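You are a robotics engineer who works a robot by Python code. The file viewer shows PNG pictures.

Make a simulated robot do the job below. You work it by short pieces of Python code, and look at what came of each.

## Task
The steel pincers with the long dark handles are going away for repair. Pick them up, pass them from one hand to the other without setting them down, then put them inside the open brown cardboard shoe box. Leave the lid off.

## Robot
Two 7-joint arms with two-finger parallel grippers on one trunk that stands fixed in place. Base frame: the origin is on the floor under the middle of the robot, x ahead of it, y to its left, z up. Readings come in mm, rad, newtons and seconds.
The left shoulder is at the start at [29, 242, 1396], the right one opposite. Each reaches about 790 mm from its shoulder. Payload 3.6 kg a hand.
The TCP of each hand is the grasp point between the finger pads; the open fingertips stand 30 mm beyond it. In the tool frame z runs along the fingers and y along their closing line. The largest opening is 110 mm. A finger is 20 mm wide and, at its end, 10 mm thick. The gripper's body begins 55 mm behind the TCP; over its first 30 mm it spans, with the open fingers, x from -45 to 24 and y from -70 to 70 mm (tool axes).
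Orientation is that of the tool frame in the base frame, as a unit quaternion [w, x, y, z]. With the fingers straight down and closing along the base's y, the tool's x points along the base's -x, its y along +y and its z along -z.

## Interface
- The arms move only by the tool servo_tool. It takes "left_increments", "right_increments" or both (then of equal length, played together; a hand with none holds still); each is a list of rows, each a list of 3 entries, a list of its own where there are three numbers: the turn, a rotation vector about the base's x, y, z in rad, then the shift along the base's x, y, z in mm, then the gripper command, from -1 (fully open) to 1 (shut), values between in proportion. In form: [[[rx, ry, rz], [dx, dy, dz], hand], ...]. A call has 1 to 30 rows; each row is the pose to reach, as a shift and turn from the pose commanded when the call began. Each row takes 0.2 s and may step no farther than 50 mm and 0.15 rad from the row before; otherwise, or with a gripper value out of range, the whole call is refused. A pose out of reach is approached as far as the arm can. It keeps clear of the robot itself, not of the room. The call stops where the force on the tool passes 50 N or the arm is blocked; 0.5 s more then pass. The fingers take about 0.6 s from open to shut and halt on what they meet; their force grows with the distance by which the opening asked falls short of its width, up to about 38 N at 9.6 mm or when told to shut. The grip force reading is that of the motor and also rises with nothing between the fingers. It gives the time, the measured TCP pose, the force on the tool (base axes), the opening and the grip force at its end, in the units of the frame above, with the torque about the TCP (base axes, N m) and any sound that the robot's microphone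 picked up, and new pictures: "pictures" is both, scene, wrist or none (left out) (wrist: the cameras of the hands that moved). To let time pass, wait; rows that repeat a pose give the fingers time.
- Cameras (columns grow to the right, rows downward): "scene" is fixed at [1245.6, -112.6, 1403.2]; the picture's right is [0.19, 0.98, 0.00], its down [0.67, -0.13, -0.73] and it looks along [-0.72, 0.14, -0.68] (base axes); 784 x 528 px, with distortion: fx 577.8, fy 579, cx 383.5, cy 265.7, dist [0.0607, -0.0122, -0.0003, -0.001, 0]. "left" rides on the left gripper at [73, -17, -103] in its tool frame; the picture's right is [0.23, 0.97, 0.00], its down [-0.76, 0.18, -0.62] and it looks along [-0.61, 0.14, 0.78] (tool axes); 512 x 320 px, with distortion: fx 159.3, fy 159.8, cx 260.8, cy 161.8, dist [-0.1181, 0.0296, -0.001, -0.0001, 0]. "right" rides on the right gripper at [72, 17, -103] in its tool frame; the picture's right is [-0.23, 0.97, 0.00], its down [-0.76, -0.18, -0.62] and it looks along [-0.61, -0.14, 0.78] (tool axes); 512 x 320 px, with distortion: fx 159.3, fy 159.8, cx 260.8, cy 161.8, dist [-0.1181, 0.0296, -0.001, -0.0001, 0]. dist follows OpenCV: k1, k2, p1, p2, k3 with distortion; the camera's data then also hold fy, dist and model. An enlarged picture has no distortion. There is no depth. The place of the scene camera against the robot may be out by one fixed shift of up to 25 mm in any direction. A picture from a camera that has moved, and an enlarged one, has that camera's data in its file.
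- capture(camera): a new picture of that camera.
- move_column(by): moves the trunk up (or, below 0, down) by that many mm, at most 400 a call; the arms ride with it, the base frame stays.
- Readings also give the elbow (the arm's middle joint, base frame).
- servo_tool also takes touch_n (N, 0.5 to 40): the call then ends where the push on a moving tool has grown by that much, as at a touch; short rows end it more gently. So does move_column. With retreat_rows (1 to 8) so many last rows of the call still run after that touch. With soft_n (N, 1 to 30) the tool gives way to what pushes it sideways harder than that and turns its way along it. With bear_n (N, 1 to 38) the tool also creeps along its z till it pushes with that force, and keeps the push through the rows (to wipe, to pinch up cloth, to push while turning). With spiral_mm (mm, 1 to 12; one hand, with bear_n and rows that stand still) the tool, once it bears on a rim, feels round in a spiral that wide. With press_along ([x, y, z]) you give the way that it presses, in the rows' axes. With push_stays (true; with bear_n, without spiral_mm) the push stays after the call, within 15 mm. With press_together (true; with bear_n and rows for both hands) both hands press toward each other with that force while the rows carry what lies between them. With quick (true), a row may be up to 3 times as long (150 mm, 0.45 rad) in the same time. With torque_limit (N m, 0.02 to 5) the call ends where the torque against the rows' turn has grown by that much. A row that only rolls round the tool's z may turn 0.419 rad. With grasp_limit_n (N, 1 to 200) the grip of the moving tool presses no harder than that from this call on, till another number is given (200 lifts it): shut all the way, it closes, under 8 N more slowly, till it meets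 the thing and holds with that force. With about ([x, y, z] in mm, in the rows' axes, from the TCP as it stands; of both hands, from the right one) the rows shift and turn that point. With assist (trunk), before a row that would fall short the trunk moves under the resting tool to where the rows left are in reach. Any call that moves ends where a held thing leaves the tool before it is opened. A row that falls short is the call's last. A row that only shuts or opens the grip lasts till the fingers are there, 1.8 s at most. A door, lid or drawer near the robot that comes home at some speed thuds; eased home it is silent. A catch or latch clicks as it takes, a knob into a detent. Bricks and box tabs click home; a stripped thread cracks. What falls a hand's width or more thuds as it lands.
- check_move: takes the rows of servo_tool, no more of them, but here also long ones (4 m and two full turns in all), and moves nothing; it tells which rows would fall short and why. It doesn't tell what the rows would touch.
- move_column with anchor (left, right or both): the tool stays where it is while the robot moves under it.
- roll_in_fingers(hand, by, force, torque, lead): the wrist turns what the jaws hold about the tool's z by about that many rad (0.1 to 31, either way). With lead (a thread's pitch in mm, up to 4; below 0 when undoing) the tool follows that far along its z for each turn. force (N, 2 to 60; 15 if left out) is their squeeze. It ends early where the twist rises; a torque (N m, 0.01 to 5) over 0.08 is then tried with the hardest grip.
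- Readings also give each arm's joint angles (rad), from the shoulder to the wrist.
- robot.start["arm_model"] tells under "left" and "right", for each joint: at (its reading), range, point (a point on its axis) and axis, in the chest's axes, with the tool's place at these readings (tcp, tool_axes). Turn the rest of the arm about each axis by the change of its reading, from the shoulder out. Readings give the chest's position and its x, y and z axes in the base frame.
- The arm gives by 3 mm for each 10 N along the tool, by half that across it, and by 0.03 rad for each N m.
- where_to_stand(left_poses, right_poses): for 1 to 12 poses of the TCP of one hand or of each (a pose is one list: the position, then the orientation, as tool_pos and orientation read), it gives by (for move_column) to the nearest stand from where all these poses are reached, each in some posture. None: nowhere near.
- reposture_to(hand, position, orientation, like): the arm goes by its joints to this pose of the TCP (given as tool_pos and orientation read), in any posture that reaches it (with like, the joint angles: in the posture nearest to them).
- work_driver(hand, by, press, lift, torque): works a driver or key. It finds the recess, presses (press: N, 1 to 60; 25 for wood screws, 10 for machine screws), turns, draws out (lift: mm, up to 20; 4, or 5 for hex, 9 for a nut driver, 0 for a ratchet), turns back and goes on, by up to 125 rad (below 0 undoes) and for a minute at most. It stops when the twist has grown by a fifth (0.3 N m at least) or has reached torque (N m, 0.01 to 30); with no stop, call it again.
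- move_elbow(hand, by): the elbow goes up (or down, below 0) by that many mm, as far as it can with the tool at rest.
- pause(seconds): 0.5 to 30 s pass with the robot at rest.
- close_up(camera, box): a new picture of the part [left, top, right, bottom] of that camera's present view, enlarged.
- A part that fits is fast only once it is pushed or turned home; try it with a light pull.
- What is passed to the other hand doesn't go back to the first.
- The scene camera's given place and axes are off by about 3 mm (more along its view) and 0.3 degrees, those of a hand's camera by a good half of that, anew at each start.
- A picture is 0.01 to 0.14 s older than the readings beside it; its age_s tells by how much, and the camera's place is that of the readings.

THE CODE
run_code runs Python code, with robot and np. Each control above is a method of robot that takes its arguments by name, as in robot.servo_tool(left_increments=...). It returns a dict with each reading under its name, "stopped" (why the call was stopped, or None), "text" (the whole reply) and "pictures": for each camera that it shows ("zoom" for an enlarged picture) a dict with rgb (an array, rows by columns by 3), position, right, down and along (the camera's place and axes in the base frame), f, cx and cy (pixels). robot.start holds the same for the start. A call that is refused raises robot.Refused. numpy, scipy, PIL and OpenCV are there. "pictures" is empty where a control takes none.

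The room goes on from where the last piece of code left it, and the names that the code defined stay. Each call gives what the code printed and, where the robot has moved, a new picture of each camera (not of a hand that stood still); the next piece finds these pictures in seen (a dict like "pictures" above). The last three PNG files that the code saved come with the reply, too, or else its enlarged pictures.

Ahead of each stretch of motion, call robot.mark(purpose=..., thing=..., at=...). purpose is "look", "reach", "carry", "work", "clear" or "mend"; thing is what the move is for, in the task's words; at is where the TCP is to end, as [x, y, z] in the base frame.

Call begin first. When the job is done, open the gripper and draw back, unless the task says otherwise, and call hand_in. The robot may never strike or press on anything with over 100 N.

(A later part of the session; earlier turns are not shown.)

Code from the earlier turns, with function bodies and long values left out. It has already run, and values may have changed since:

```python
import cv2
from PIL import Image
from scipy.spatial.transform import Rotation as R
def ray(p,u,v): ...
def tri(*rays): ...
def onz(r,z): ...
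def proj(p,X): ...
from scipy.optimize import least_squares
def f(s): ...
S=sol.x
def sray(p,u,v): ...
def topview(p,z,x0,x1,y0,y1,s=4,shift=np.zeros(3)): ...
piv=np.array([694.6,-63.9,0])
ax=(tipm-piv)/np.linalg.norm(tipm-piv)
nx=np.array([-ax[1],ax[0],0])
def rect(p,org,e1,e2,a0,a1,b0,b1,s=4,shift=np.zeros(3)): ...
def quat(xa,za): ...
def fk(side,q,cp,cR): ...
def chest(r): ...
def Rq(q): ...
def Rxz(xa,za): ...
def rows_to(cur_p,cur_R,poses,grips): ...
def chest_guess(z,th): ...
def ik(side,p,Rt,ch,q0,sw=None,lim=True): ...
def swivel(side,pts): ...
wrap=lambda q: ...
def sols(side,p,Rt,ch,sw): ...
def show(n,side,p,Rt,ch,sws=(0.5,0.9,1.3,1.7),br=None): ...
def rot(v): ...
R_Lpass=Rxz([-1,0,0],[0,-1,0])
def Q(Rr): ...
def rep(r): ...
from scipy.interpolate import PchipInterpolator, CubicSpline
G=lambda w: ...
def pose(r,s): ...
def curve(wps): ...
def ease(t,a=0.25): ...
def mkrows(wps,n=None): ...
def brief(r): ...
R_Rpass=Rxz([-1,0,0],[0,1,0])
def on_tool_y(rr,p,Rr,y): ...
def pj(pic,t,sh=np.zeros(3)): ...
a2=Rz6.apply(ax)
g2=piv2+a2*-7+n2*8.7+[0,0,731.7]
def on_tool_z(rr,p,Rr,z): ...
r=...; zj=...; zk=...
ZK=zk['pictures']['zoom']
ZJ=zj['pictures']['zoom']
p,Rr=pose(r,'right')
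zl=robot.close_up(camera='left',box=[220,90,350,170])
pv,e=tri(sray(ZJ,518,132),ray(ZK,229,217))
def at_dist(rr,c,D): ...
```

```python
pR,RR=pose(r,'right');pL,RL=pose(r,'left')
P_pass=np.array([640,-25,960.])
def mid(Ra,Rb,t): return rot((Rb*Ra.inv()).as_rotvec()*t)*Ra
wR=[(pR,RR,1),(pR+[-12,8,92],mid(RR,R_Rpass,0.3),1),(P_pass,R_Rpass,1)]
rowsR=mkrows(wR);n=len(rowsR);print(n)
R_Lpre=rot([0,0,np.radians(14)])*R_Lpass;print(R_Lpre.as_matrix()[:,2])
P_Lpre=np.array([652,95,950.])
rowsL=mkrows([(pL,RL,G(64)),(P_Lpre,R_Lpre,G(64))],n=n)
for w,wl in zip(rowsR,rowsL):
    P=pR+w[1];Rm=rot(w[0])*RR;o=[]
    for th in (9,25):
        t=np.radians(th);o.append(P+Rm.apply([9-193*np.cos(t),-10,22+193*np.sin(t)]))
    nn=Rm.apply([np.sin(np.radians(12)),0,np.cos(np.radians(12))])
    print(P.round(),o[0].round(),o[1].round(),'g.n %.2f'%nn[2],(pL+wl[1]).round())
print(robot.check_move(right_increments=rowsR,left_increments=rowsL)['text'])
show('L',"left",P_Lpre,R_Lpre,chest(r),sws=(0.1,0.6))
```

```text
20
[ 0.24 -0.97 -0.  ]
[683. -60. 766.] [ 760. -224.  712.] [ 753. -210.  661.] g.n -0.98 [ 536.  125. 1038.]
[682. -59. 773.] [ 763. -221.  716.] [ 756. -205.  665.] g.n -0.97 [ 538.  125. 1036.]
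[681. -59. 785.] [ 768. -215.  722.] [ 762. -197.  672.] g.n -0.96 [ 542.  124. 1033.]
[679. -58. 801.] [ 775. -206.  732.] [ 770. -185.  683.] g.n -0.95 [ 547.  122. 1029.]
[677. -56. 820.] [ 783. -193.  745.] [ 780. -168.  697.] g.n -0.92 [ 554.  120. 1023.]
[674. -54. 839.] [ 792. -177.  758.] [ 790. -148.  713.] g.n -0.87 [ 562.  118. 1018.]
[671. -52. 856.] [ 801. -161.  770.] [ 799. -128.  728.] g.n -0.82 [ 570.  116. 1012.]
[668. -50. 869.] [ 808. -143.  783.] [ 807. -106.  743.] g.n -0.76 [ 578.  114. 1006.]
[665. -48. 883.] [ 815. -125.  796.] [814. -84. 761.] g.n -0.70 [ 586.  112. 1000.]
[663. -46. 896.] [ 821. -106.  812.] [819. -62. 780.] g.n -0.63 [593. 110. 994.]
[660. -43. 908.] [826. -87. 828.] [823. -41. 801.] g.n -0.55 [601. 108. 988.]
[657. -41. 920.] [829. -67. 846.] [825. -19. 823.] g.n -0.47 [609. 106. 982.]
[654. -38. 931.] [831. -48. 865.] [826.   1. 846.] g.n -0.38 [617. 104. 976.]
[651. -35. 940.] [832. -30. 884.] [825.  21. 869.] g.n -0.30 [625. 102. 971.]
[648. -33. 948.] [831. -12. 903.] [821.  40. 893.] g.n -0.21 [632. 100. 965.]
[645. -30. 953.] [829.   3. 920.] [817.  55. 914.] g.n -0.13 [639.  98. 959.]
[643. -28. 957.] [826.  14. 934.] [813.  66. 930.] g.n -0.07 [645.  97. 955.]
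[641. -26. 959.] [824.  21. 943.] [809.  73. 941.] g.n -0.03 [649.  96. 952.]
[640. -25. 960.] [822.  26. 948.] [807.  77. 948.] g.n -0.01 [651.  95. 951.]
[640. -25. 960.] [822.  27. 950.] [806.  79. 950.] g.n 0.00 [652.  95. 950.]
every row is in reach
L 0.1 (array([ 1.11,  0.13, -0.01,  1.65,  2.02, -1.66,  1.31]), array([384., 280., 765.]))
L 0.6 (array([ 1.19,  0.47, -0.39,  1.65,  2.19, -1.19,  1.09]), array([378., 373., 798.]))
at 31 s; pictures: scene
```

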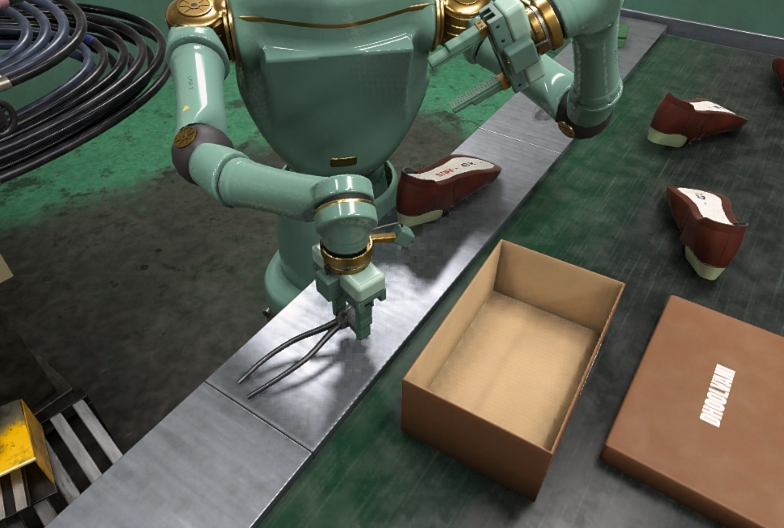

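```python
P_pass=np.array([630,-25,1030.])
roll=rot(a2*np.radians(-36));print((roll*RR).as_matrix()[:,2])
R1=mid(roll*RR,R_Rpass,0.12)
wR=[(pR,RR,1),(pR+[-22,6,105],R1,1),(P_pass,R_Rpass,1)]
_e=ease
def ease(t,a=0.12,b=0.25):
    v=1/(1-a/2-b/2)
    return v*t*t/(2*a) if t<a else (1-v*(1-t)**2/(2*b) if t>1-b else v*(t-a/2))
rowsR=mkrows(wR);n=len(rowsR);print(n)
P_Lpre=np.array([642,100,1020.])
rowsL=mkrows([(pL,RL,G(64)),(P_Lpre,R_Lpre,G(64))],n=n)
q=np.array(r['right_joint angles']);ch=chest(r)
for w,wl in zip(rowsR,rowsL):
    P=pR+w[1];Rm=rot(w[0])*RR;o=[]
    for th in (9,25):
        t=np.radians(th);o.append(P+Rm.apply([9-193*np.cos(t),-10,22+193*np.sin(t)]))
    nn=Rm.apply([np.sin(np.radians(12)),0,np.cos(np.radians(12))])
    q,e,pts=ik('right',P,Rm,ch,q,0.95,lim=False)
    print(P.round(),o[0].round(),o[1].round(),'g.n %.2f'%nn[2],q[4:],pts[3].round())
print(robot.check_move(right_increments=rowsR,left_increments=rowsL)['text'])
show('L',"left",P_Lpre,R_Lpre,chest(r),sws=(0.1,0.6))
```

```text
[-0.52 -0.27 -0.81]
36
[683. -60. 766.] [ 759. -225.  713.] [ 750. -211.  662.] g.n -0.98 [ 1.85 -2.31  2.68] [ 461. -234.  901.]
[681. -60. 775.] [ 756. -225.  720.] [ 746. -211.  669.] g.n -0.97 [ 1.91 -2.37  2.7 ] [ 463. -227.  909.]
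[678. -59. 789.] [ 752. -224.  732.] [ 738. -212.  682.] g.n -0.96 [ 2.01 -2.48  2.73] [ 465. -214.  924.]
[674. -58. 808.] [ 745. -223.  749.] [ 727. -212.  700.] g.n -0.95 [ 2.15 -2.62  2.77] [ 465. -193.  947.]
[669. -57. 831.] [ 738. -221.  768.] [ 715. -212.  720.] g.n -0.91 [ 2.19 -2.71  2.67] [ 457. -151.  987.]
[665. -55. 851.] [ 733. -219.  785.] [ 706. -211.  739.] g.n -0.89 [ 2.17 -2.98  2.83] [ 452. -138. 1004.]
[661. -54. 867.] [ 731. -217.  799.] [ 703. -209.  754.] g.n -0.87 [ 2.6  -3.14  3.  ] [ 451. -138. 1011.]
[659. -53. 878.] [ 733. -213.  809.] [ 704. -206.  764.] g.n -0.87 [ 2.62 -3.14  2.98] [ 450. -137. 1016.]
[657. -52. 889.] [ 734. -210.  818.] [ 705. -202.  773.] g.n -0.87 [ 2.64 -3.14  2.96] [ 449. -137. 1022.]
[655. -51. 900.] [ 735. -205.  826.] [ 706. -198.  782.] g.n -0.87 [ 2.66 -3.14  2.94] [ 448. -137. 1027.]
[653. -50. 910.] [ 737. -201.  834.] [ 708. -193.  789.] g.n -0.86 [ 2.68 -3.14  2.93] [ 447. -137. 1032.]
[651. -48. 920.] [ 738. -196.  840.] [ 709. -188.  796.] g.n -0.86 [ 2.71 -3.14  2.91] [ 447. -138. 1038.]
[649. -47. 930.] [ 740. -190.  846.] [ 710. -181.  802.] g.n -0.86 [ 2.73 -3.14  2.89] [ 446. -139. 1043.]
[647. -46. 940.] [ 741. -184.  851.] [ 712. -174.  807.] g.n -0.86 [ 2.76 -3.14  2.87] [ 445. -141. 1048.]
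[645. -45. 949.] [ 743. -177.  855.] [ 714. -166.  811.] g.n -0.86 [ 2.8  -3.14  2.85] [ 445. -143. 1053.]
[644. -44. 958.] [ 745. -170.  859.] [ 716. -157.  815.] g.n -0.86 [ 2.83 -3.14  2.83] [ 444. -145. 1058.]
[642. -42. 966.] [ 747. -161.  863.] [ 719. -147.  819.] g.n -0.85 [ 2.87 -3.14  2.81] [ 444. -148. 1062.]
[641. -41. 974.] [ 750. -152.  866.] [ 722. -135.  823.] g.n -0.85 [ 2.9  -3.14  2.79] [ 444. -151. 1067.]
[639. -40. 981.] [ 752. -141.  869.] [ 725. -123.  826.] g.n -0.84 [ 2.94 -3.14  2.77] [ 443. -155. 1071.]
[638. -39. 989.] [ 756. -130.  872.] [ 730. -109.  831.] g.n -0.83 [ 2.98 -3.14  2.74] [ 443. -159. 1075.]
[637. -38. 995.] [ 760. -118.  876.] [735. -94. 835.] g.n -0.81 [ 2.96 -2.94  2.84] [ 466. -228. 1032.]
[ 635.  -36. 1001.] [ 764. -105.  881.] [740. -78. 841.] g.n -0.79 [ 2.8  -2.7   2.62] [ 467. -245. 1026.]
[ 634.  -35. 1007.] [769. -91. 886.] [746. -61. 848.] g.n -0.76 [ 2.71 -2.51  2.47] [ 467. -262. 1019.]
[ 633.  -34. 1012.] [775. -76. 893.] [753. -42. 857.] g.n -0.72 [ 2.63 -2.34  2.33] [ 467. -279. 1011.]
[ 633.  -33. 1016.] [781. -60. 902.] [761. -23. 868.] g.n -0.67 [ 2.57 -2.17  2.2 ] [ 465. -297. 1001.]
[ 632.  -32. 1020.] [787. -44. 912.] [768.  -4. 882.] g.n -0.61 [ 2.52 -2.    2.06] [ 462. -315.  990.]
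[ 631.  -30. 1023.] [793. -28. 926.] [776.  15. 899.] g.n -0.53 [ 2.47 -1.82  1.92] [ 458. -332.  977.]
[ 631.  -29. 1026.] [799. -14. 941.] [783.  33. 919.] g.n -0.44 [ 2.44 -1.65  1.77] [ 452. -347.  962.]
[ 630.  -28. 1027.] [804.  -2. 956.] [788.  47. 938.] g.n -0.36 [ 2.43 -1.5   1.62] [ 447. -358.  948.]
[ 630.  -27. 1029.] [807.   8. 971.] [792.  58. 957.] g.n -0.27 [ 2.44 -1.37  1.48] [ 442. -367.  936.]
[ 630.  -27. 1029.] [809.  15. 985.] [794.  66. 975.] g.n -0.19 [ 2.46 -1.26  1.34] [ 438. -372.  924.]
[ 630.  -26. 1030.] [811.  20. 997.] [795.  71. 991.] g.n -0.13 [ 2.49 -1.18  1.21] [ 434. -375.  915.]
[ 630.  -26. 1030.] [ 811.   24. 1007.] [ 796.   75. 1003.] g.n -0.07 [ 2.52 -1.12  1.11] [ 432. -376.  908.]
[ 630.  -25. 1030.] [ 812.   26. 1014.] [ 796.   77. 1012.] g.n -0.03 [ 2.56 -1.09  1.02] [ 430. -377.  903.]
[ 630.  -25. 1030.] [ 812.   27. 1019.] [ 796.   78. 1018.] g.n -0.01 [ 2.58 -1.07  0.97] [ 429. -377.  900.]
[ 630.  -25. 1030.] [ 812.   27. 1020.] [ 796.   79. 1020.] g.n 0.00 [ 2.59 -1.06  0.95] [ 429. -377.  899.]
Traceback (most recent call last):
  File "code37", line 21, in <module>
    print(robot.check_move(right_increments=rowsR,left_increments=rowsL)['text'])
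          ~~~~~~~~~~~~~~~~^^^^^^^^^^^^^^^^^^^^^^^^^^^^^^^^^^^^^^^^^^^^^^
Refused: the rows must be a list of 1 to 30 entries
at 31 s; pictures: none, as the robot has not moved
```

```python
roll=rot(a2*np.radians(32));print((roll*RR).as_matrix()[:,2])
R1=mid(roll*RR,R_Rpass,0.08)
wR=[(pR,RR,1),(pR+[-14,6,85],R1,1),(P_pass,R_Rpass,1)]
rowsR=mkrows(wR);n=len(rowsR);print(n)
rowsL=mkrows([(pL,RL,G(64)),(P_Lpre,R_Lpre,G(64))],n=n)
q=np.array(r['right_joint angles']);ch=chest(r)
for w,wl in zip(rowsR,rowsL):
    P=pR+w[1];Rm=rot(w[0])*RR;o=[]
    for th in (9,25):
        t=np.radians(th);o.append(P+Rm.apply([9-193*np.cos(t),-10,22+193*np.sin(t)]))
    nn=Rm.apply([np.sin(np.radians(12)),0,np.cos(np.radians(12))])
    q,e,pts=ik('right',P,Rm,ch,q,0.95,lim=False)
    print(P.round(),o[0].round(),o[1].round(),'g.n %.2f'%nn[2],q[4:],pts[3].round())
print(robot.check_move(right_increments=rowsR,left_increments=rowsL)['text'])
show('L',"left",P_Lpre,R_Lpre,chest(r),sws=(0.1,0.6))
```

```text
[ 0.46  0.25 -0.85]
22
[683. -60. 766.] [ 760. -224.  713.] [ 754. -210.  662.] g.n -0.98 [ 1.83 -2.28  2.68] [ 460. -242.  897.]
[681. -60. 775.] [ 762. -222.  722.] [ 759. -206.  671.] g.n -0.97 [ 1.79 -2.24  2.7 ] [ 458. -256.  891.]
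[679. -59. 788.] [ 767. -218.  735.] [ 768. -200.  685.] g.n -0.96 [ 1.73 -2.17  2.71] [ 455. -276.  885.]
[677. -58. 803.] [ 771. -213.  750.] [ 778. -192.  702.] g.n -0.93 [ 1.66 -2.09  2.71] [ 450. -294.  879.]
[675. -57. 817.] [ 776. -208.  765.] [ 787. -183.  719.] g.n -0.89 [ 1.59 -2.    2.69] [ 446. -310.  875.]
[672. -56. 832.] [ 781. -201.  779.] [ 795. -174.  735.] g.n -0.84 [ 1.53 -1.91  2.66] [ 441. -323.  872.]
[669. -54. 847.] [ 785. -194.  791.] [ 801. -163.  750.] g.n -0.79 [ 1.5  -1.83  2.62] [ 437. -335.  871.]
[667. -53. 861.] [ 789. -185.  803.] [ 805. -151.  764.] g.n -0.73 [ 1.48 -1.74  2.58] [ 434. -345.  871.]
[664. -51. 876.] [ 794. -174.  815.] [ 811. -138.  780.] g.n -0.68 [ 1.47 -1.65  2.52] [ 430. -355.  872.]
[661. -49. 891.] [ 799. -162.  828.] [ 816. -122.  796.] g.n -0.62 [ 1.47 -1.55  2.45] [ 426. -364.  872.]
[658. -47. 906.] [ 806. -148.  843.] [ 821. -105.  815.] g.n -0.55 [ 1.49 -1.44  2.36] [ 422. -373.  873.]
[655. -45. 921.] [ 811. -132.  859.] [826. -87. 834.] g.n -0.49 [ 1.52 -1.33  2.25] [ 419. -381.  874.]
[652. -43. 936.] [ 817. -114.  877.] [829. -66. 855.] g.n -0.42 [ 1.57 -1.23  2.12] [ 416. -387.  875.]
[649. -40. 951.] [821. -95. 896.] [830. -45. 878.] g.n -0.35 [ 1.65 -1.13  1.97] [ 413. -392.  876.]
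[645. -38. 966.] [824. -74. 916.] [830. -22. 902.] g.n -0.28 [ 1.77 -1.05  1.8 ] [ 413. -395.  879.]
[642. -35. 981.] [825. -51. 938.] [827.   2. 928.] g.n -0.21 [ 1.92 -0.99  1.6 ] [ 414. -395.  881.]
[638. -32. 996.] [824. -28. 961.] [821.  25. 954.] g.n -0.14 [ 2.1  -0.96  1.4 ] [ 416. -393.  885.]
[ 635.  -30. 1008.] [822.  -8. 982.] [814.  45. 977.] g.n -0.09 [ 2.28 -0.97  1.22] [ 420. -389.  889.]
[ 633.  -28. 1018.] [818.   7. 998.] [807.  60. 996.] g.n -0.05 [ 2.41 -1.    1.1 ] [ 423. -385.  893.]
[ 631.  -26. 1024.] [ 815.   18. 1010.] [ 801.   70. 1009.] g.n -0.02 [ 2.51 -1.03  1.01] [ 426. -381.  896.]
[ 630.  -25. 1029.] [ 812.   25. 1018.] [ 797.   77. 1017.] g.n -0.01 [ 2.57 -1.05  0.97] [ 429. -378.  898.]
[ 630.  -25. 1030.] [ 812.   27. 1020.] [ 796.   79. 1020.] g.n 0.00 [ 2.59 -1.06  0.95] [ 429. -377.  899.]
every row is in reach
L 0.1 (array([ 1.25,  0.15, -0.01,  1.69,  2.03, -1.7 ,  1.51]), array([410., 287., 798.]))
L 0.6 (array([ 1.32,  0.5 , -0.38,  1.69,  2.18, -1.21,  1.28]), array([397., 381., 833.]))
at 31 s; pictures: scene
```

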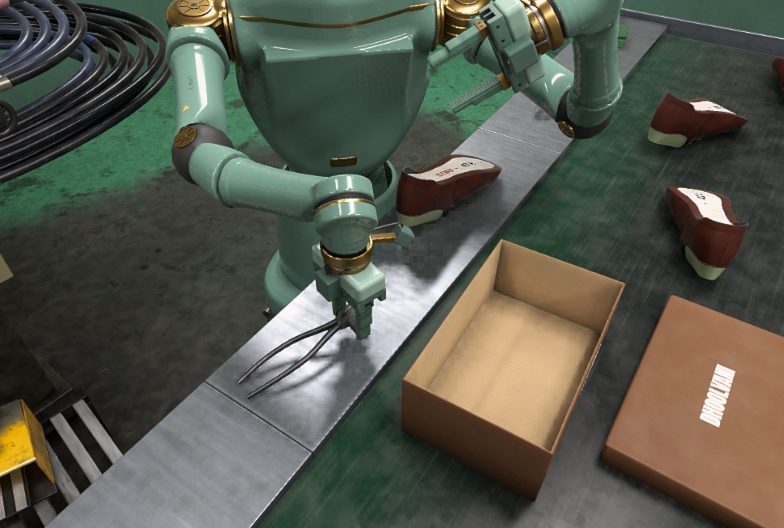

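```python
robot.mark(purpose='carry',thing='steel pincers',at=list(map(float,P_pass)))
r=robot.servo_tool(right_increments=rowsR,left_increments=rowsL);brief(r)
zk=robot.close_up(camera='right',box=[170,70,350,190]);zl=robot.close_up(camera='left',box=[150,60,390,210])
zj=robot.close_up(camera='scene',box=[270,60,480,260])
```

```text
stopped: None t 36.9
left [640.7, 99.9, 1020.7] [0.086, -0.087, 0.702, -0.701] F [0.7, 0.0, 0.6] T [0.0, 0.03, 0.01] w 64.6 0.0
   q [1.26, 0.209, -0.066, 1.689, 2.046, -1.613, 1.485] elbow [407.4, 305.5, 800.8] swivel 0.19
right [629.9, -23.5, 1028.6] [0.003, 0.001, 0.707, 0.707] F [-0.6, 0.3, -4.3] T [-0.15, 0.1, 0.02] w 48.6 36.2
   q [1.417, 0.253, -0.396, 1.518, 2.265, -1.419, 1.272] elbow [430.6, -310.5, 839.6] swivel 0.47
[139.3, -0.7, 985.1] [0.3829, 0.0001, 0.9238] [-97.0, 666.0]
>> left joints allow a turn about the tool's z of: [4.887, -2.269]
>> right joints allow a turn about the tool's z of: [2.269, -4.712]
at 37 s; pictures: scene, right, left, 172_zoom.png, 173_zoom.png, 174_zoom.png
```

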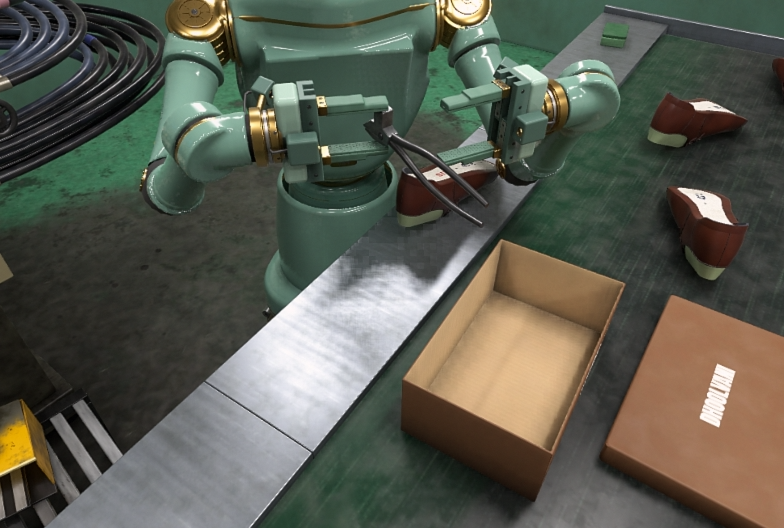

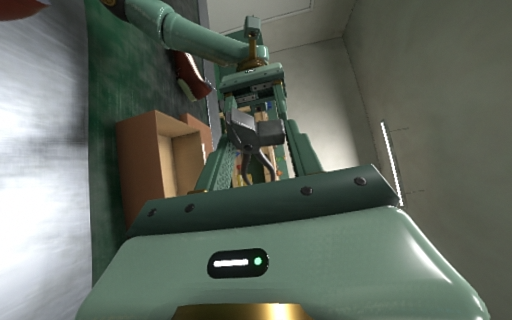

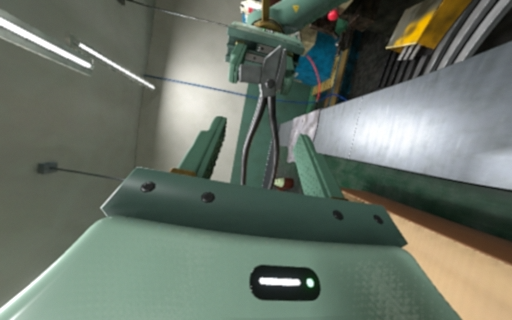

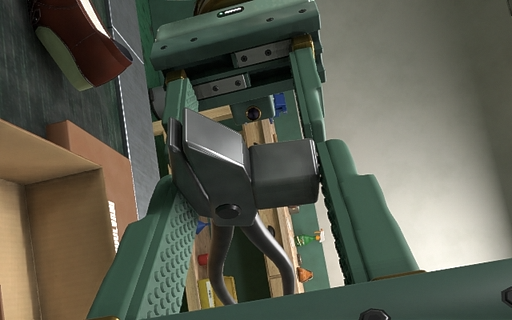

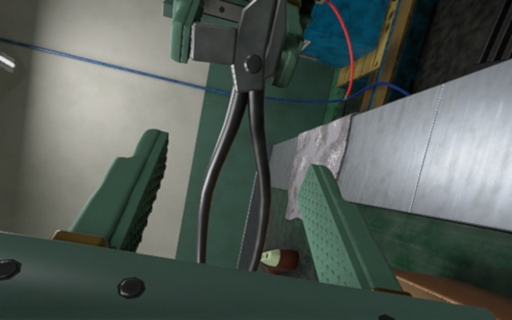

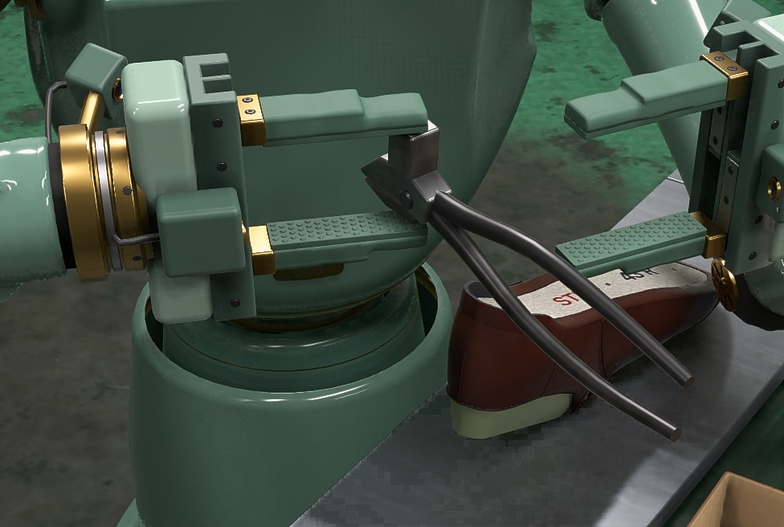

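```python
ZK=zk['pictures']['zoom'];ZJ=zj['pictures']['zoom'];ZL=zl['pictures']['zoom']
zj5=robot.close_up(camera='scene',box=[350,90,440,160]);ZJ5=zj5['pictures']['zoom']
zl5=robot.close_up(camera='left',box=[210,35,330,115]);ZL5=zl5['pictures']['zoom']
zs2=robot.close_up(camera='scene',box=[385,100,600,240])
pR,RR=pose(r,'right');pL,RL=pose(r,'left')
print('pivot top',tri(sray(ZJ,407,200),ray(ZK,227,210)))
```

```text
pivot top (array([ 635.01,   -4.5 , 1016.28]), [np.float64(0.1923044559917748), np.float64(0.19230445599187607)])
at 37 s; pictures: 176_zoom.png, 177_zoom.png, 178_zoom.png
```

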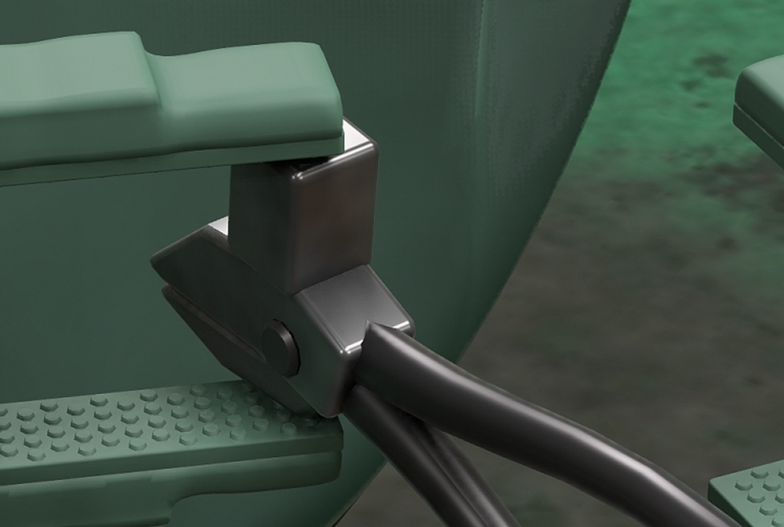

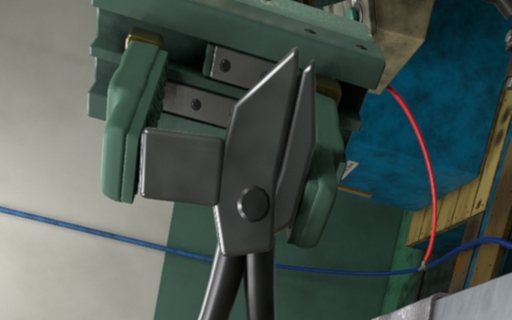

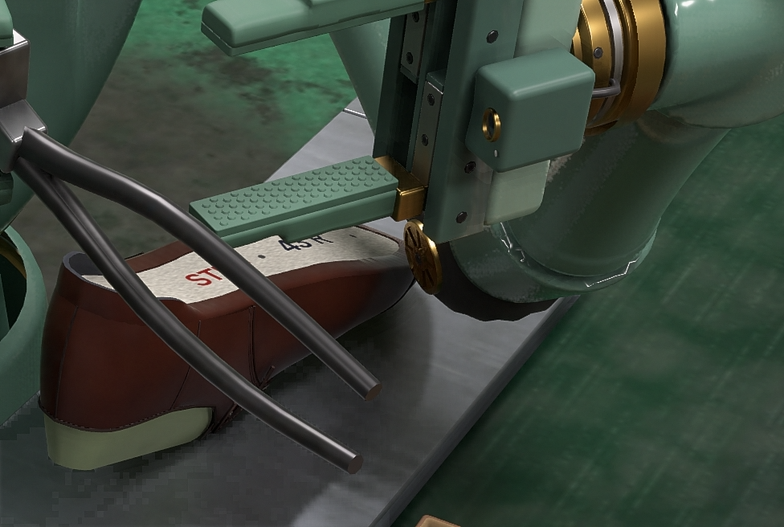

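```python
Z0=np.zeros(3)
feat=[(ZJ5,S,(0,0,9.5),(275,349)),(ZK,Z0,(0,0,9.5),(227,210)),(ZL5,Z0,(0,0,-9.5),(251,205)),
(ZJ5,S,(1,31.5,-8),(377,146)),(ZJ5,S,(1,31.5,8),(296,176)),(ZL5,Z0,(1,31.5,-8),(139,196)),(ZL5,Z0,(-16,31.5,-8),(143,130)),
(ZJ5,S,(-37.5,-5,7.5),(150,262)),(ZL5,Z0,(-37.5,-5,-7.5),(297,48)),
(ZJ,S,(177,-12.5,0),(676,435)),(ZJ,S,(175,26,0),(689,382)),
(ZJ5,S,(14.5,7.5,7.5),(345,350)),(ZJ5,S,(14.5,7.5,-7.5),(414,327))]
def fit(feat,x0,Rb):
    def f(x):
        Rm=rot(x[3:6])*Rb;o=[]
        for pic,sh,m,uv in feat:
            X=x[:3]+Rm.apply(m);oo,d=ray(pic,*uv);o+=list(np.cross(X-oo-sh,d))
        return o
    s=least_squares(f,np.r_[x0,0,0,0]);return s.x[:3],rot(s.x[3:6])*Rb,np.linalg.norm(s.fun.reshape(-1,3),axis=1)
Rb=R.from_matrix(np.array([[.85,.52,0],[0,0,1],[.52,-.85,0]]).T)
Pp,Rp_,res=fit(feat,[630,3,1016],Rb);print(Pp,res);print(Rp_.as_matrix())
print('yaw of handles',np.degrees(np.arctan2(*Rp_.apply([1,0,0])[[1,0]])))
print('in right tool',RR.inv().apply(Pp-pR))
Image.fromarray(rect(ZL,Pp,Rp_.apply([1,0,0]),Rp_.apply([0,1,0]),-45,120,-40,45,s=5)).save('lv.png')
Image.fromarray(rect(ZJ,Pp,Rp_.apply([1,0,0]),Rp_.apply([0,1,0]),-45,190,-40,45,s=4,shift=S)).save('sv.png')
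for t in [(10,32.3,30),(10,-32.3,30),(-10,32.3,30),(-10,-32.3,30)]: print(t,proj(ZL,pL+RL.apply(t)),proj(ZJ,pL+RL.apply(t)-S))
```

```text
[ 628.91    2.94 1017.68] [1.41 0.89 1.59 0.86 1.71 4.8  3.8  4.2  3.9  1.17 3.29 0.46 2.36]
[[ 0.87  0.19  0.45]
 [ 0.46 -0.   -0.89]
 [-0.17  0.98 -0.09]]
yaw of handles 27.937375056759983
in right tool [  1.17 -10.91  26.44]
(10, 32.3, 30) [304.75 163.72] [555.78 239.03]
(10, -32.3, 30) [172.9  135.41] [564.53 117.1 ]
(-10, 32.3, 30) [290.96 196.49] [575.93 259.51]
(-10, -32.3, 30) [168.68 172.4 ] [586.14 136.55]
at 37 s; pictures: lv.png, sv.png
```

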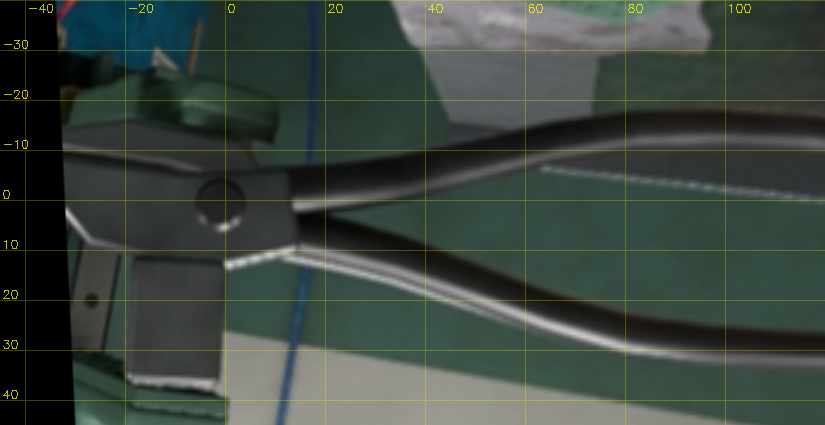

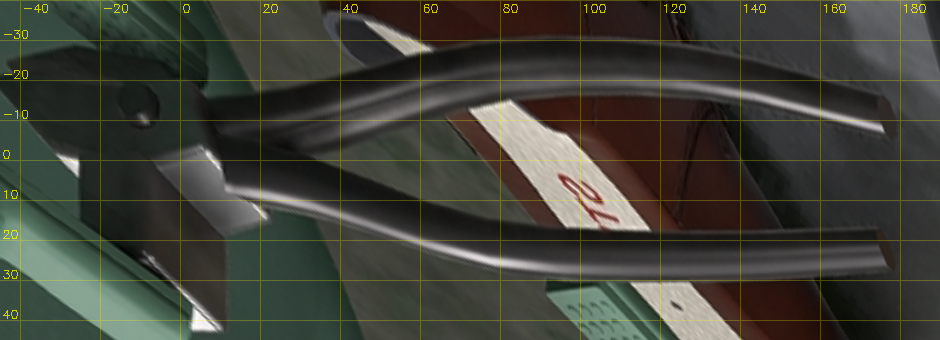

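```python
def curve_tri(picA,ptsA,picB,ptsB,shB):
    ptsB=np.array(ptsB,float);t=np.r_[0,np.cumsum(np.linalg.norm(np.diff(ptsB,axis=0),axis=1))]
    cs=CubicSpline(t,ptsB);tt=np.linspace(-10,t[-1],400);out=[]
    for a in ptsA:
        ra=ray(picA,*a);best=None
        for u in cs(tt):
            o,d=ray(picB,*u);X,e=tri(ra,(o+shB,d))
            if best is None or e[0]<best[1]:best=(X,e[0])
        out.append(best[0]);print(a,best[0],round(best[1],2))
    return np.array(out)
UA=[(240,100),(231,130),(217,160),(206,195),(202,230),(201,260)];LA=[(256,100),(257,130),(263,165),(266,195),(263,230),(256,265)]
UB=[(447,208),(480,224),(520,243),(560,272),(620,320),(689,382)];LB=[(445,228),(465,250),(490,282),(540,335),(600,385),(676,435)]
U=curve_tri(ZL,UA,ZJ,UB,S);Lw=curve_tri(ZL,LA,ZJ,LB,S)
A=np.vstack([U,Lw]);c=A.mean(0);V=np.linalg.svd(A-c)[2];print(c,V)
print('ham',tri(sray(ZJ5,377,146),ray(ZL5,139,196)),'block',tri(sray(ZJ5,414,327),ray(ZL5,223,255)))
im=ZJ['rgb'].copy();im2=ZL['rgb'].copy()
for u in UB+LB: cv2.circle(im,u,2,(255,255,0),-1)
for u in UA+LA: cv2.circle(im2,u,2,(255,255,0),-1)
Image.fromarray(im).save('a.png');Image.fromarray(im2).resize((1024,640)).save('b.png')
```

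```text
(240, 100) [ 649.12    8.22 1021.  ] 0.03
(231, 130) [ 666.05   16.76 1022.57] 0.04
(217, 160) [ 686.27   25.16 1027.35] 0.05
(206, 195) [ 710.48   36.7  1030.03] 0.06
(202, 230) [ 736.26   49.54 1027.74] 0.03
(201, 260) [ 759.     62.31 1023.81] 0.01
(256, 100) [ 647.34    7.37 1010.98] 0.35
(257, 130) [ 662.46   15.62 1006.12] 0.07
(263, 165) [681.53  25.98 996.19] 0.07
(266, 195) [699.23  36.12 988.61] 0.01
(263, 230) [723.62  48.9  983.4 ] 0.04
(256, 265) [751.2   63.5  980.78] 0.06
[ 697.71   33.01 1009.88] [[ 0.89  0.45 -0.1 ]
 [ 0.13 -0.05  0.99]
 [-0.44  0.89  0.1 ]]
ham (array([ 632.11,   10.62, 1051.9 ]), [np.float64(2.2283139898416966), np.float64(2.2283139898416677)]) block (array([ 641.79,   14.91, 1023.67]), [np.float64(1.6758990336628081), np.float64(1.6758990336624924)])
at 37 s; pictures: a.png, b.png
```

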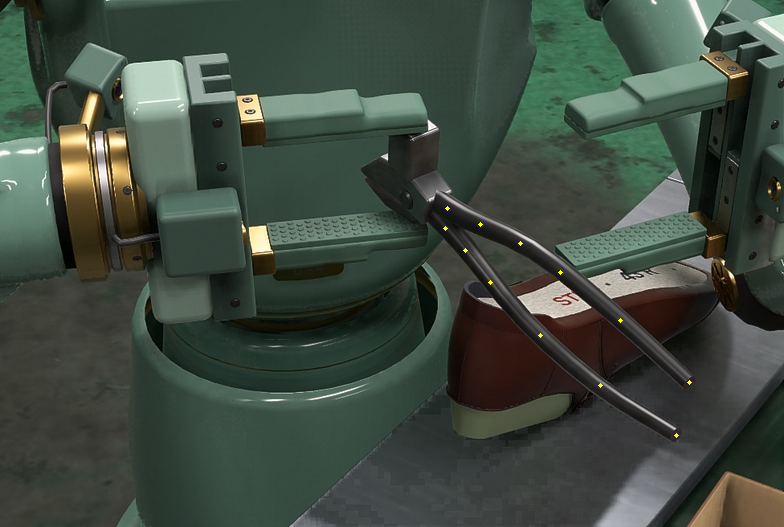

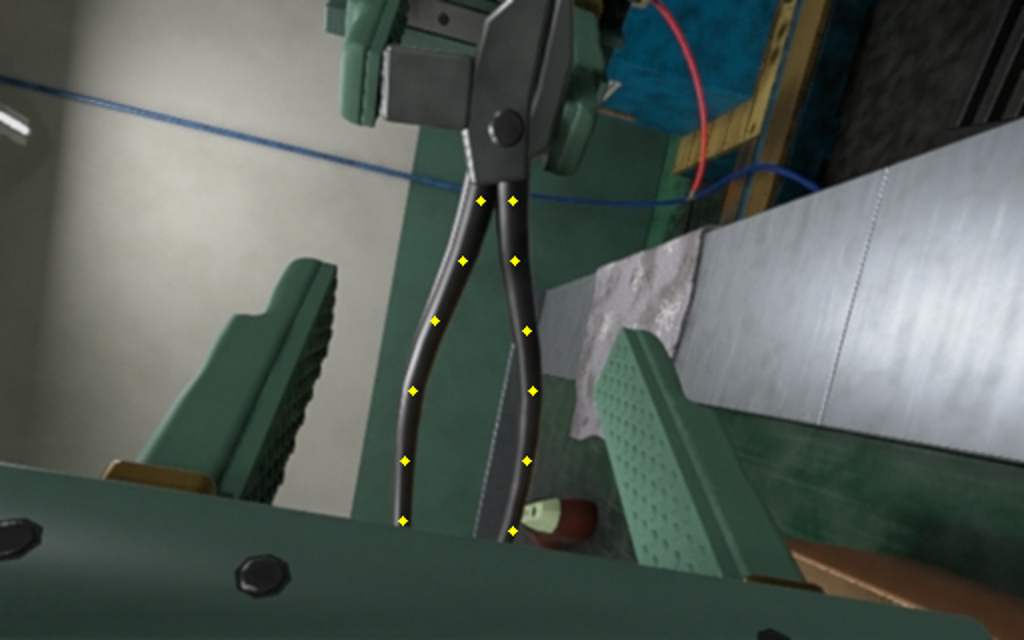

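```python
a3=np.array([0.884,0.454,-0.115]);a3/=np.linalg.norm(a3)
zL=np.array([0.44,-0.89,-0.09]);zL-=a3*(zL@a3);zL/=np.linalg.norm(zL)
R_Lg=Rxz(-a3,zL)
gc=np.array([654.8,12.2,1015.0])+a3*3
P_Lg=gc-zL*18
print(P_Lg,R_Lg.as_matrix())
show('Lg','left',P_Lg,R_Lg,chest(r),sws=(0.2,0.6,0.9,1.1))
robot.mark(purpose='reach',thing='steel pincers (left hand takes them over)',at=list(map(float,P_Lg)))
r=robot.move_elbow(hand='left',by=80);brief(r)
pL,RL=pose(r,'left')
rows=mkrows([(pL,RL,G(64)),(P_Lg-zL*42,R_Lg,G(58)),(P_Lg,R_Lg,G(54))],n=8)
c=robot.check_move(left_increments=rows)['text'];print(c)
```

```text
[ 649.43   29.59 1016.29] [[-0.88 -0.14  0.45]
 [-0.45  0.03 -0.89]
 [ 0.11 -0.99 -0.09]]
Lg 0.2 (array([ 1.25,  0.07, -0.2 ,  1.83,  1.55, -1.5 ,  1.8 ]), array([411., 258., 795.]))
Lg 0.6 (array([ 1.35,  0.36, -0.48,  1.83,  1.59, -1.12,  1.8 ]), array([415., 339., 829.]))
Lg 0.9 (array([ 1.5 ,  0.55, -0.74,  1.83,  1.63, -0.83,  1.79]), array([414., 387., 873.]))
Lg 1.1 (array([ 1.64,  0.65, -0.95,  1.83,  1.67, -0.64,  1.76]), array([412., 411., 910.]))
stopped: None t 38.2
left [640.7, 99.7, 1020.9] [0.086, -0.087, 0.702, -0.701] F [0.3, 0.1, 0.6] T [0.01, 0.02, 0.02] w 64.6 0.2
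   q [1.487, 0.712, -0.71, 1.691, 2.393, -0.92, 1.063] elbow [386.7, 429.0, 882.5] swivel 0.95
right [629.7, -23.3, 1028.7] [0.003, 0.001, 0.707, 0.707] F [-0.1, 0.4, -3.8] T [-0.15, 0.09, 0.03] w 48.6 36.4
   q [1.419, 0.253, -0.396, 1.518, 2.265, -1.419, 1.272] elbow [430.6, -310.5, 839.6] swivel 0.47
[139.3, -0.7, 984.6] [0.3834, 0.0001, 0.9236] [-97.0, 666.0]
every row is in reach
at 38 s; pictures: scene
```

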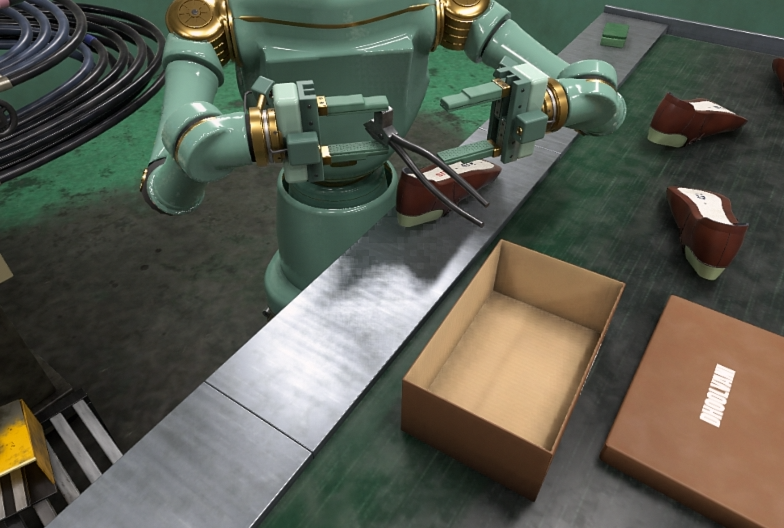

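```python
r=robot.servo_tool(left_increments=rows);brief(r)
zl=robot.close_up(camera='left',box=[170,60,350,190]);zj5=robot.close_up(camera='scene',box=[350,85,470,175]);zk=robot.close_up(camera='right',box=[190,90,330,190])
```

```text
stopped: None t 40.5
left [650.4, 32.0, 1017.0] [0.118, -0.21, 0.708, -0.664] F [0.6, -0.3, 0.3] T [0.01, 0.02, 0.01] w 54.5 0.0
   q [1.737, 0.696, -1.072, 1.824, 1.714, -0.548, 1.735] elbow [411.0, 423.0, 931.3] swivel 1.21
right [630.0, -23.6, 1028.5] [0.003, 0.001, 0.707, 0.707] F [-0.5, 0.9, -3.9] T [-0.16, 0.12, 0.02] w 48.6 36.5
   q [1.421, 0.255, -0.396, 1.52, 2.265, -1.419, 1.276] elbow [430.6, -310.5, 839.6] swivel 0.47
[139.3, -0.1, 982.3] [0.3847, -0.0001, 0.923] [-97.0, 666.0]
>> left joints allow a turn about the tool's z of: [4.712, -2.269]
at 40 s; pictures: scene, left, 183_zoom.png, 184_zoom.png, 185_zoom.png
```

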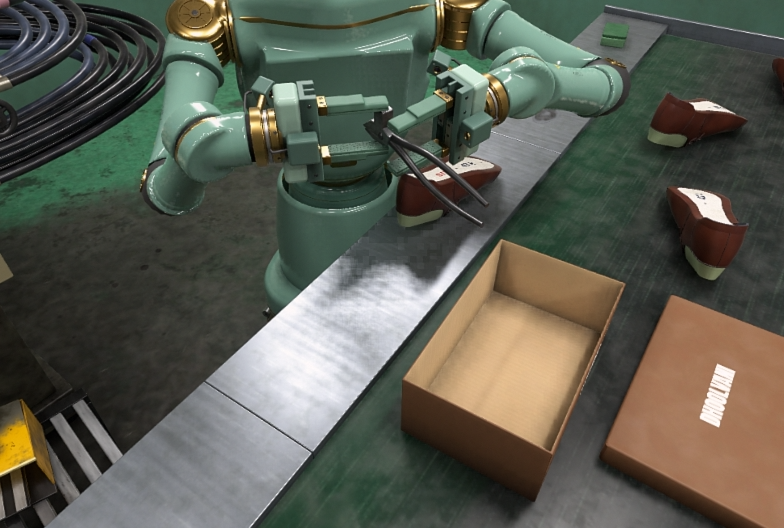

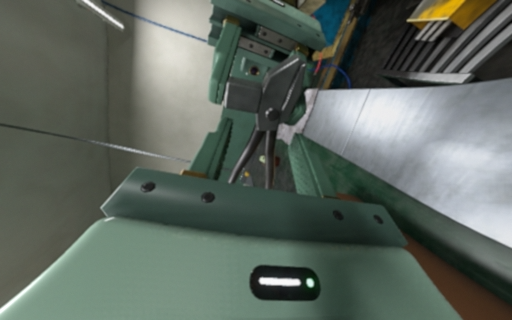

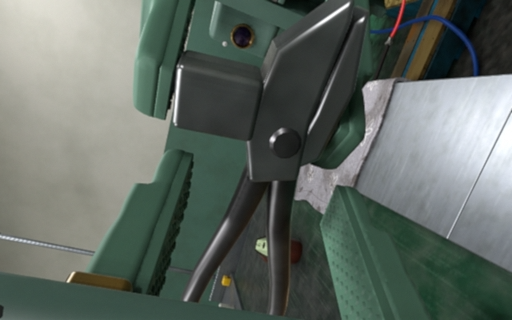

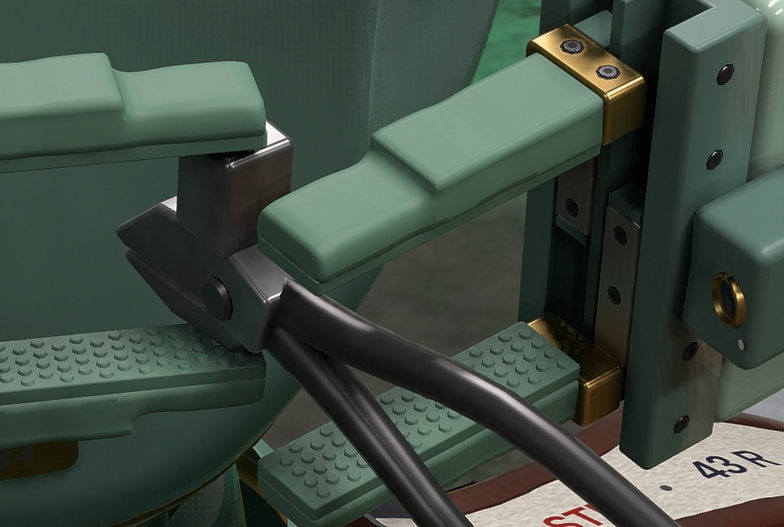

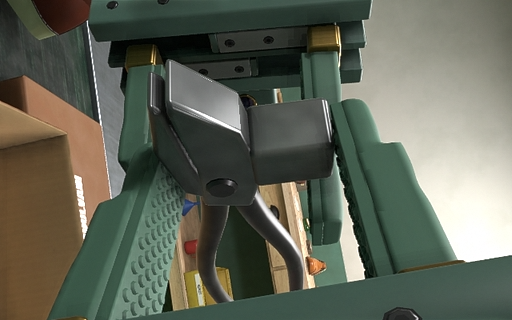

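```python
ZLn=zl['pictures']['zoom'];ZJn=zj5['pictures']['zoom']
pL,RL=pose(r,'left')
for t in [(10,27.2,30),(-10,27.2,30),(10,-27.2,30),(-10,-27.2,30)]: print(t,proj(ZLn,pL+RL.apply(t)),proj(ZJn,pL+RL.apply(t)-S))
U=curve_tri(ZLn,[(252,190),(232,230),(208,268)],ZJn,[(292,300),(345,334),(420,363),(480,392),(600,480)],S)
Lw=curve_tri(ZLn,[(283,190),(279,230),(279,270)],ZJn,[(283,338),(328,385),(382,452),(440,520)],S)
print(RL.inv().apply(U-pL));print(RL.inv().apply(Lw-pL))
print('pivot',RL.inv().apply(tri(ray(ZLn,284,142),ray(ZL5,251,205))[0]-pL))
```

```text
(10, 27.2, 30) [329.36 184.89] [261.76 450.31]
(-10, 27.2, 30) [313.62 224.72] [320.3  500.47]
(10, -27.2, 30) [195.63 156.14] [262.52 243.22]
(-10, -27.2, 30) [189.69 200.26] [324.74 293.49]
(252, 190) [ 652.9    12.49 1020.28] 0.05
(232, 230) [ 669.52   21.96 1022.24] 0.02
(208, 268) [ 689.31   32.11 1026.27] 0.01
(283, 190) [ 650.04   10.91 1008.98] 0.0
(279, 230) [ 666.38   18.72 1003.33] 0.03
(279, 270) [684.89  28.19 995.04] 0.01
[[  7.02  -4.18  18.19]
 [-11.76  -8.18  16.99]
 [-33.41 -14.64  16.41]]
[[  8.99   7.35  19.35]
 [ -9.62  10.88  20.19]
 [-31.21  16.77  20.76]]
pivot [32.49  0.06  4.48]
at 40 s; pictures: none, as the robot has not moved
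```

```python
d=list(map(float,RL.apply([1.0,1.4,1.5])))
robot.mark(purpose='reach',thing='steel pincers (left hand takes them over)',at=list(map(float,pL+d)))
r=robot.servo_tool(left_increments=[[[0,0,0],d,G(40)],[[0,0,0],d,G(30)],[[0,0,0],d,G(22)],[[0,0,0],d,1.0]]);brief(r)
zl=robot.close_up(camera='left',box=[170,60,350,190]);zj5=robot.close_up(camera='scene',box=[350,85,470,175])
```

```text
stopped: None t 41.5
left [650.1, 31.9, 1015.3] [0.117, -0.209, 0.707, -0.665] F [-0.6, 1.3, 2.9] T [0.04, 0.04, 0.0] w 29.1 37.6
   q [1.731, 0.691, -1.073, 1.822, 1.702, -0.539, 1.738] elbow [409.5, 420.0, 929.2] swivel 1.21
right [629.1, -23.3, 1029.0] [0.002, 0.003, 0.709, 0.705] F [1.7, -1.0, -7.2] T [-0.37, 0.19, -0.04] w 48.6 36.9
   q [1.422, 0.257, -0.398, 1.52, 2.264, -1.421, 1.279] elbow [433.1, -311.5, 842.5] swivel 0.47
[139.2, -0.1, 982.4] [0.3846, 0.0, 0.9231] [-97.0, 666.0]
>> left joints allow a turn about the tool's z of: [4.712, -2.269]
at 42 s; pictures: scene, left, 188_zoom.png, 189_zoom.png
```

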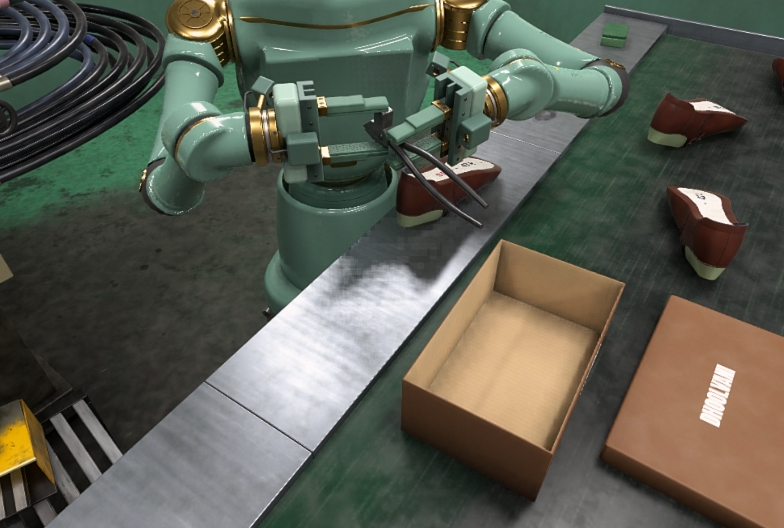

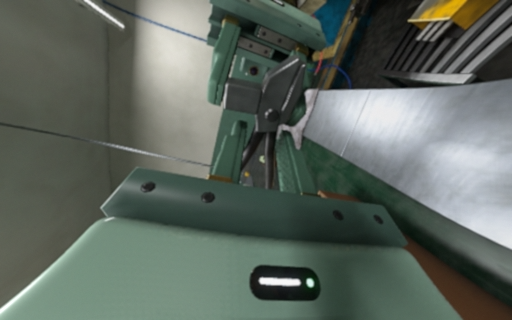

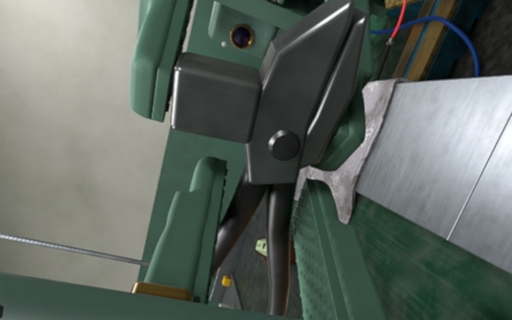

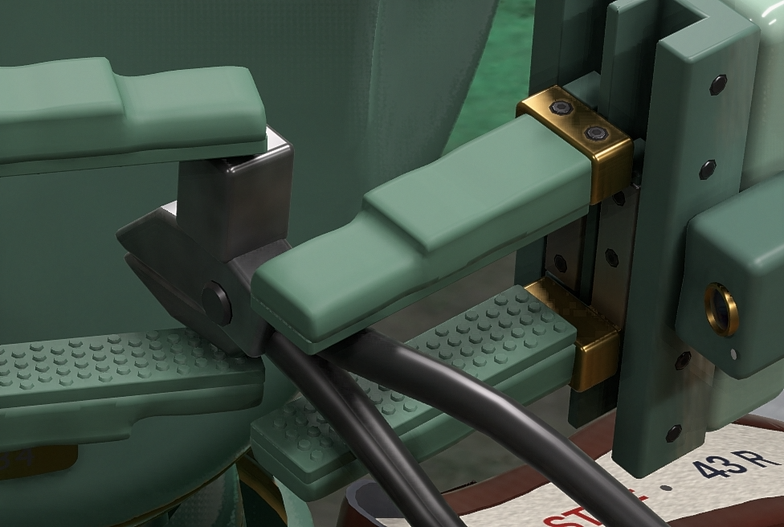

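```python
pR,RR=pose(r,'right')
robot.mark(purpose='clear',thing='steel pincers',at=list(map(float,pR+[-10,-120,0])))
z3_=[0,0,0]
rows=[[z3_,[0,0,0],G(76)]]+[[z3_,[-10*t,-120*t,0],G(80+30*min(1,t*1.5))] for t in (0.08,0.28,0.55,0.8,0.95,1.0)]
r=robot.servo_tool(right_increments=rows);brief(r)
zl=robot.close_up(camera='left',box=[170,60,350,190]);zj5=robot.close_up(camera='scene',box=[340,80,560,240]);zk=robot.close_up(camera='right',box=[180,40,380,190])
```

```text
stopped: None t 44.1
left [650.9, 30.4, 1014.1] [0.117, -0.211, 0.708, -0.664] F [-0.8, 0.2, -0.4] T [0.04, 0.02, 0.0] w 29.1 37.7
   q [1.731, 0.691, -1.075, 1.82, 1.703, -0.543, 1.737] elbow [410.0, 420.8, 926.5] swivel 1.21
right [620.2, -144.0, 1031.5] [0.003, 0.0, 0.705, 0.709] F [-0.8, 0.4, 0.6] T [-0.02, 0.02, -0.01] w 109.4 0.0
   q [1.375, 0.501, -0.286, 1.525, 2.574, -1.597, 1.271] elbow [401.8, -381.7, 840.9] swivel 0.52
[139.2, -0.1, 982.4] [0.3847, 0.0, 0.9231] [-96.0, 667.0]
>> right joints allow a turn about the tool's z of: [2.094, -5.061]
at 44 s; pictures: scene, right, 192_zoom.png, 193_zoom.png, 194_zoom.png
```

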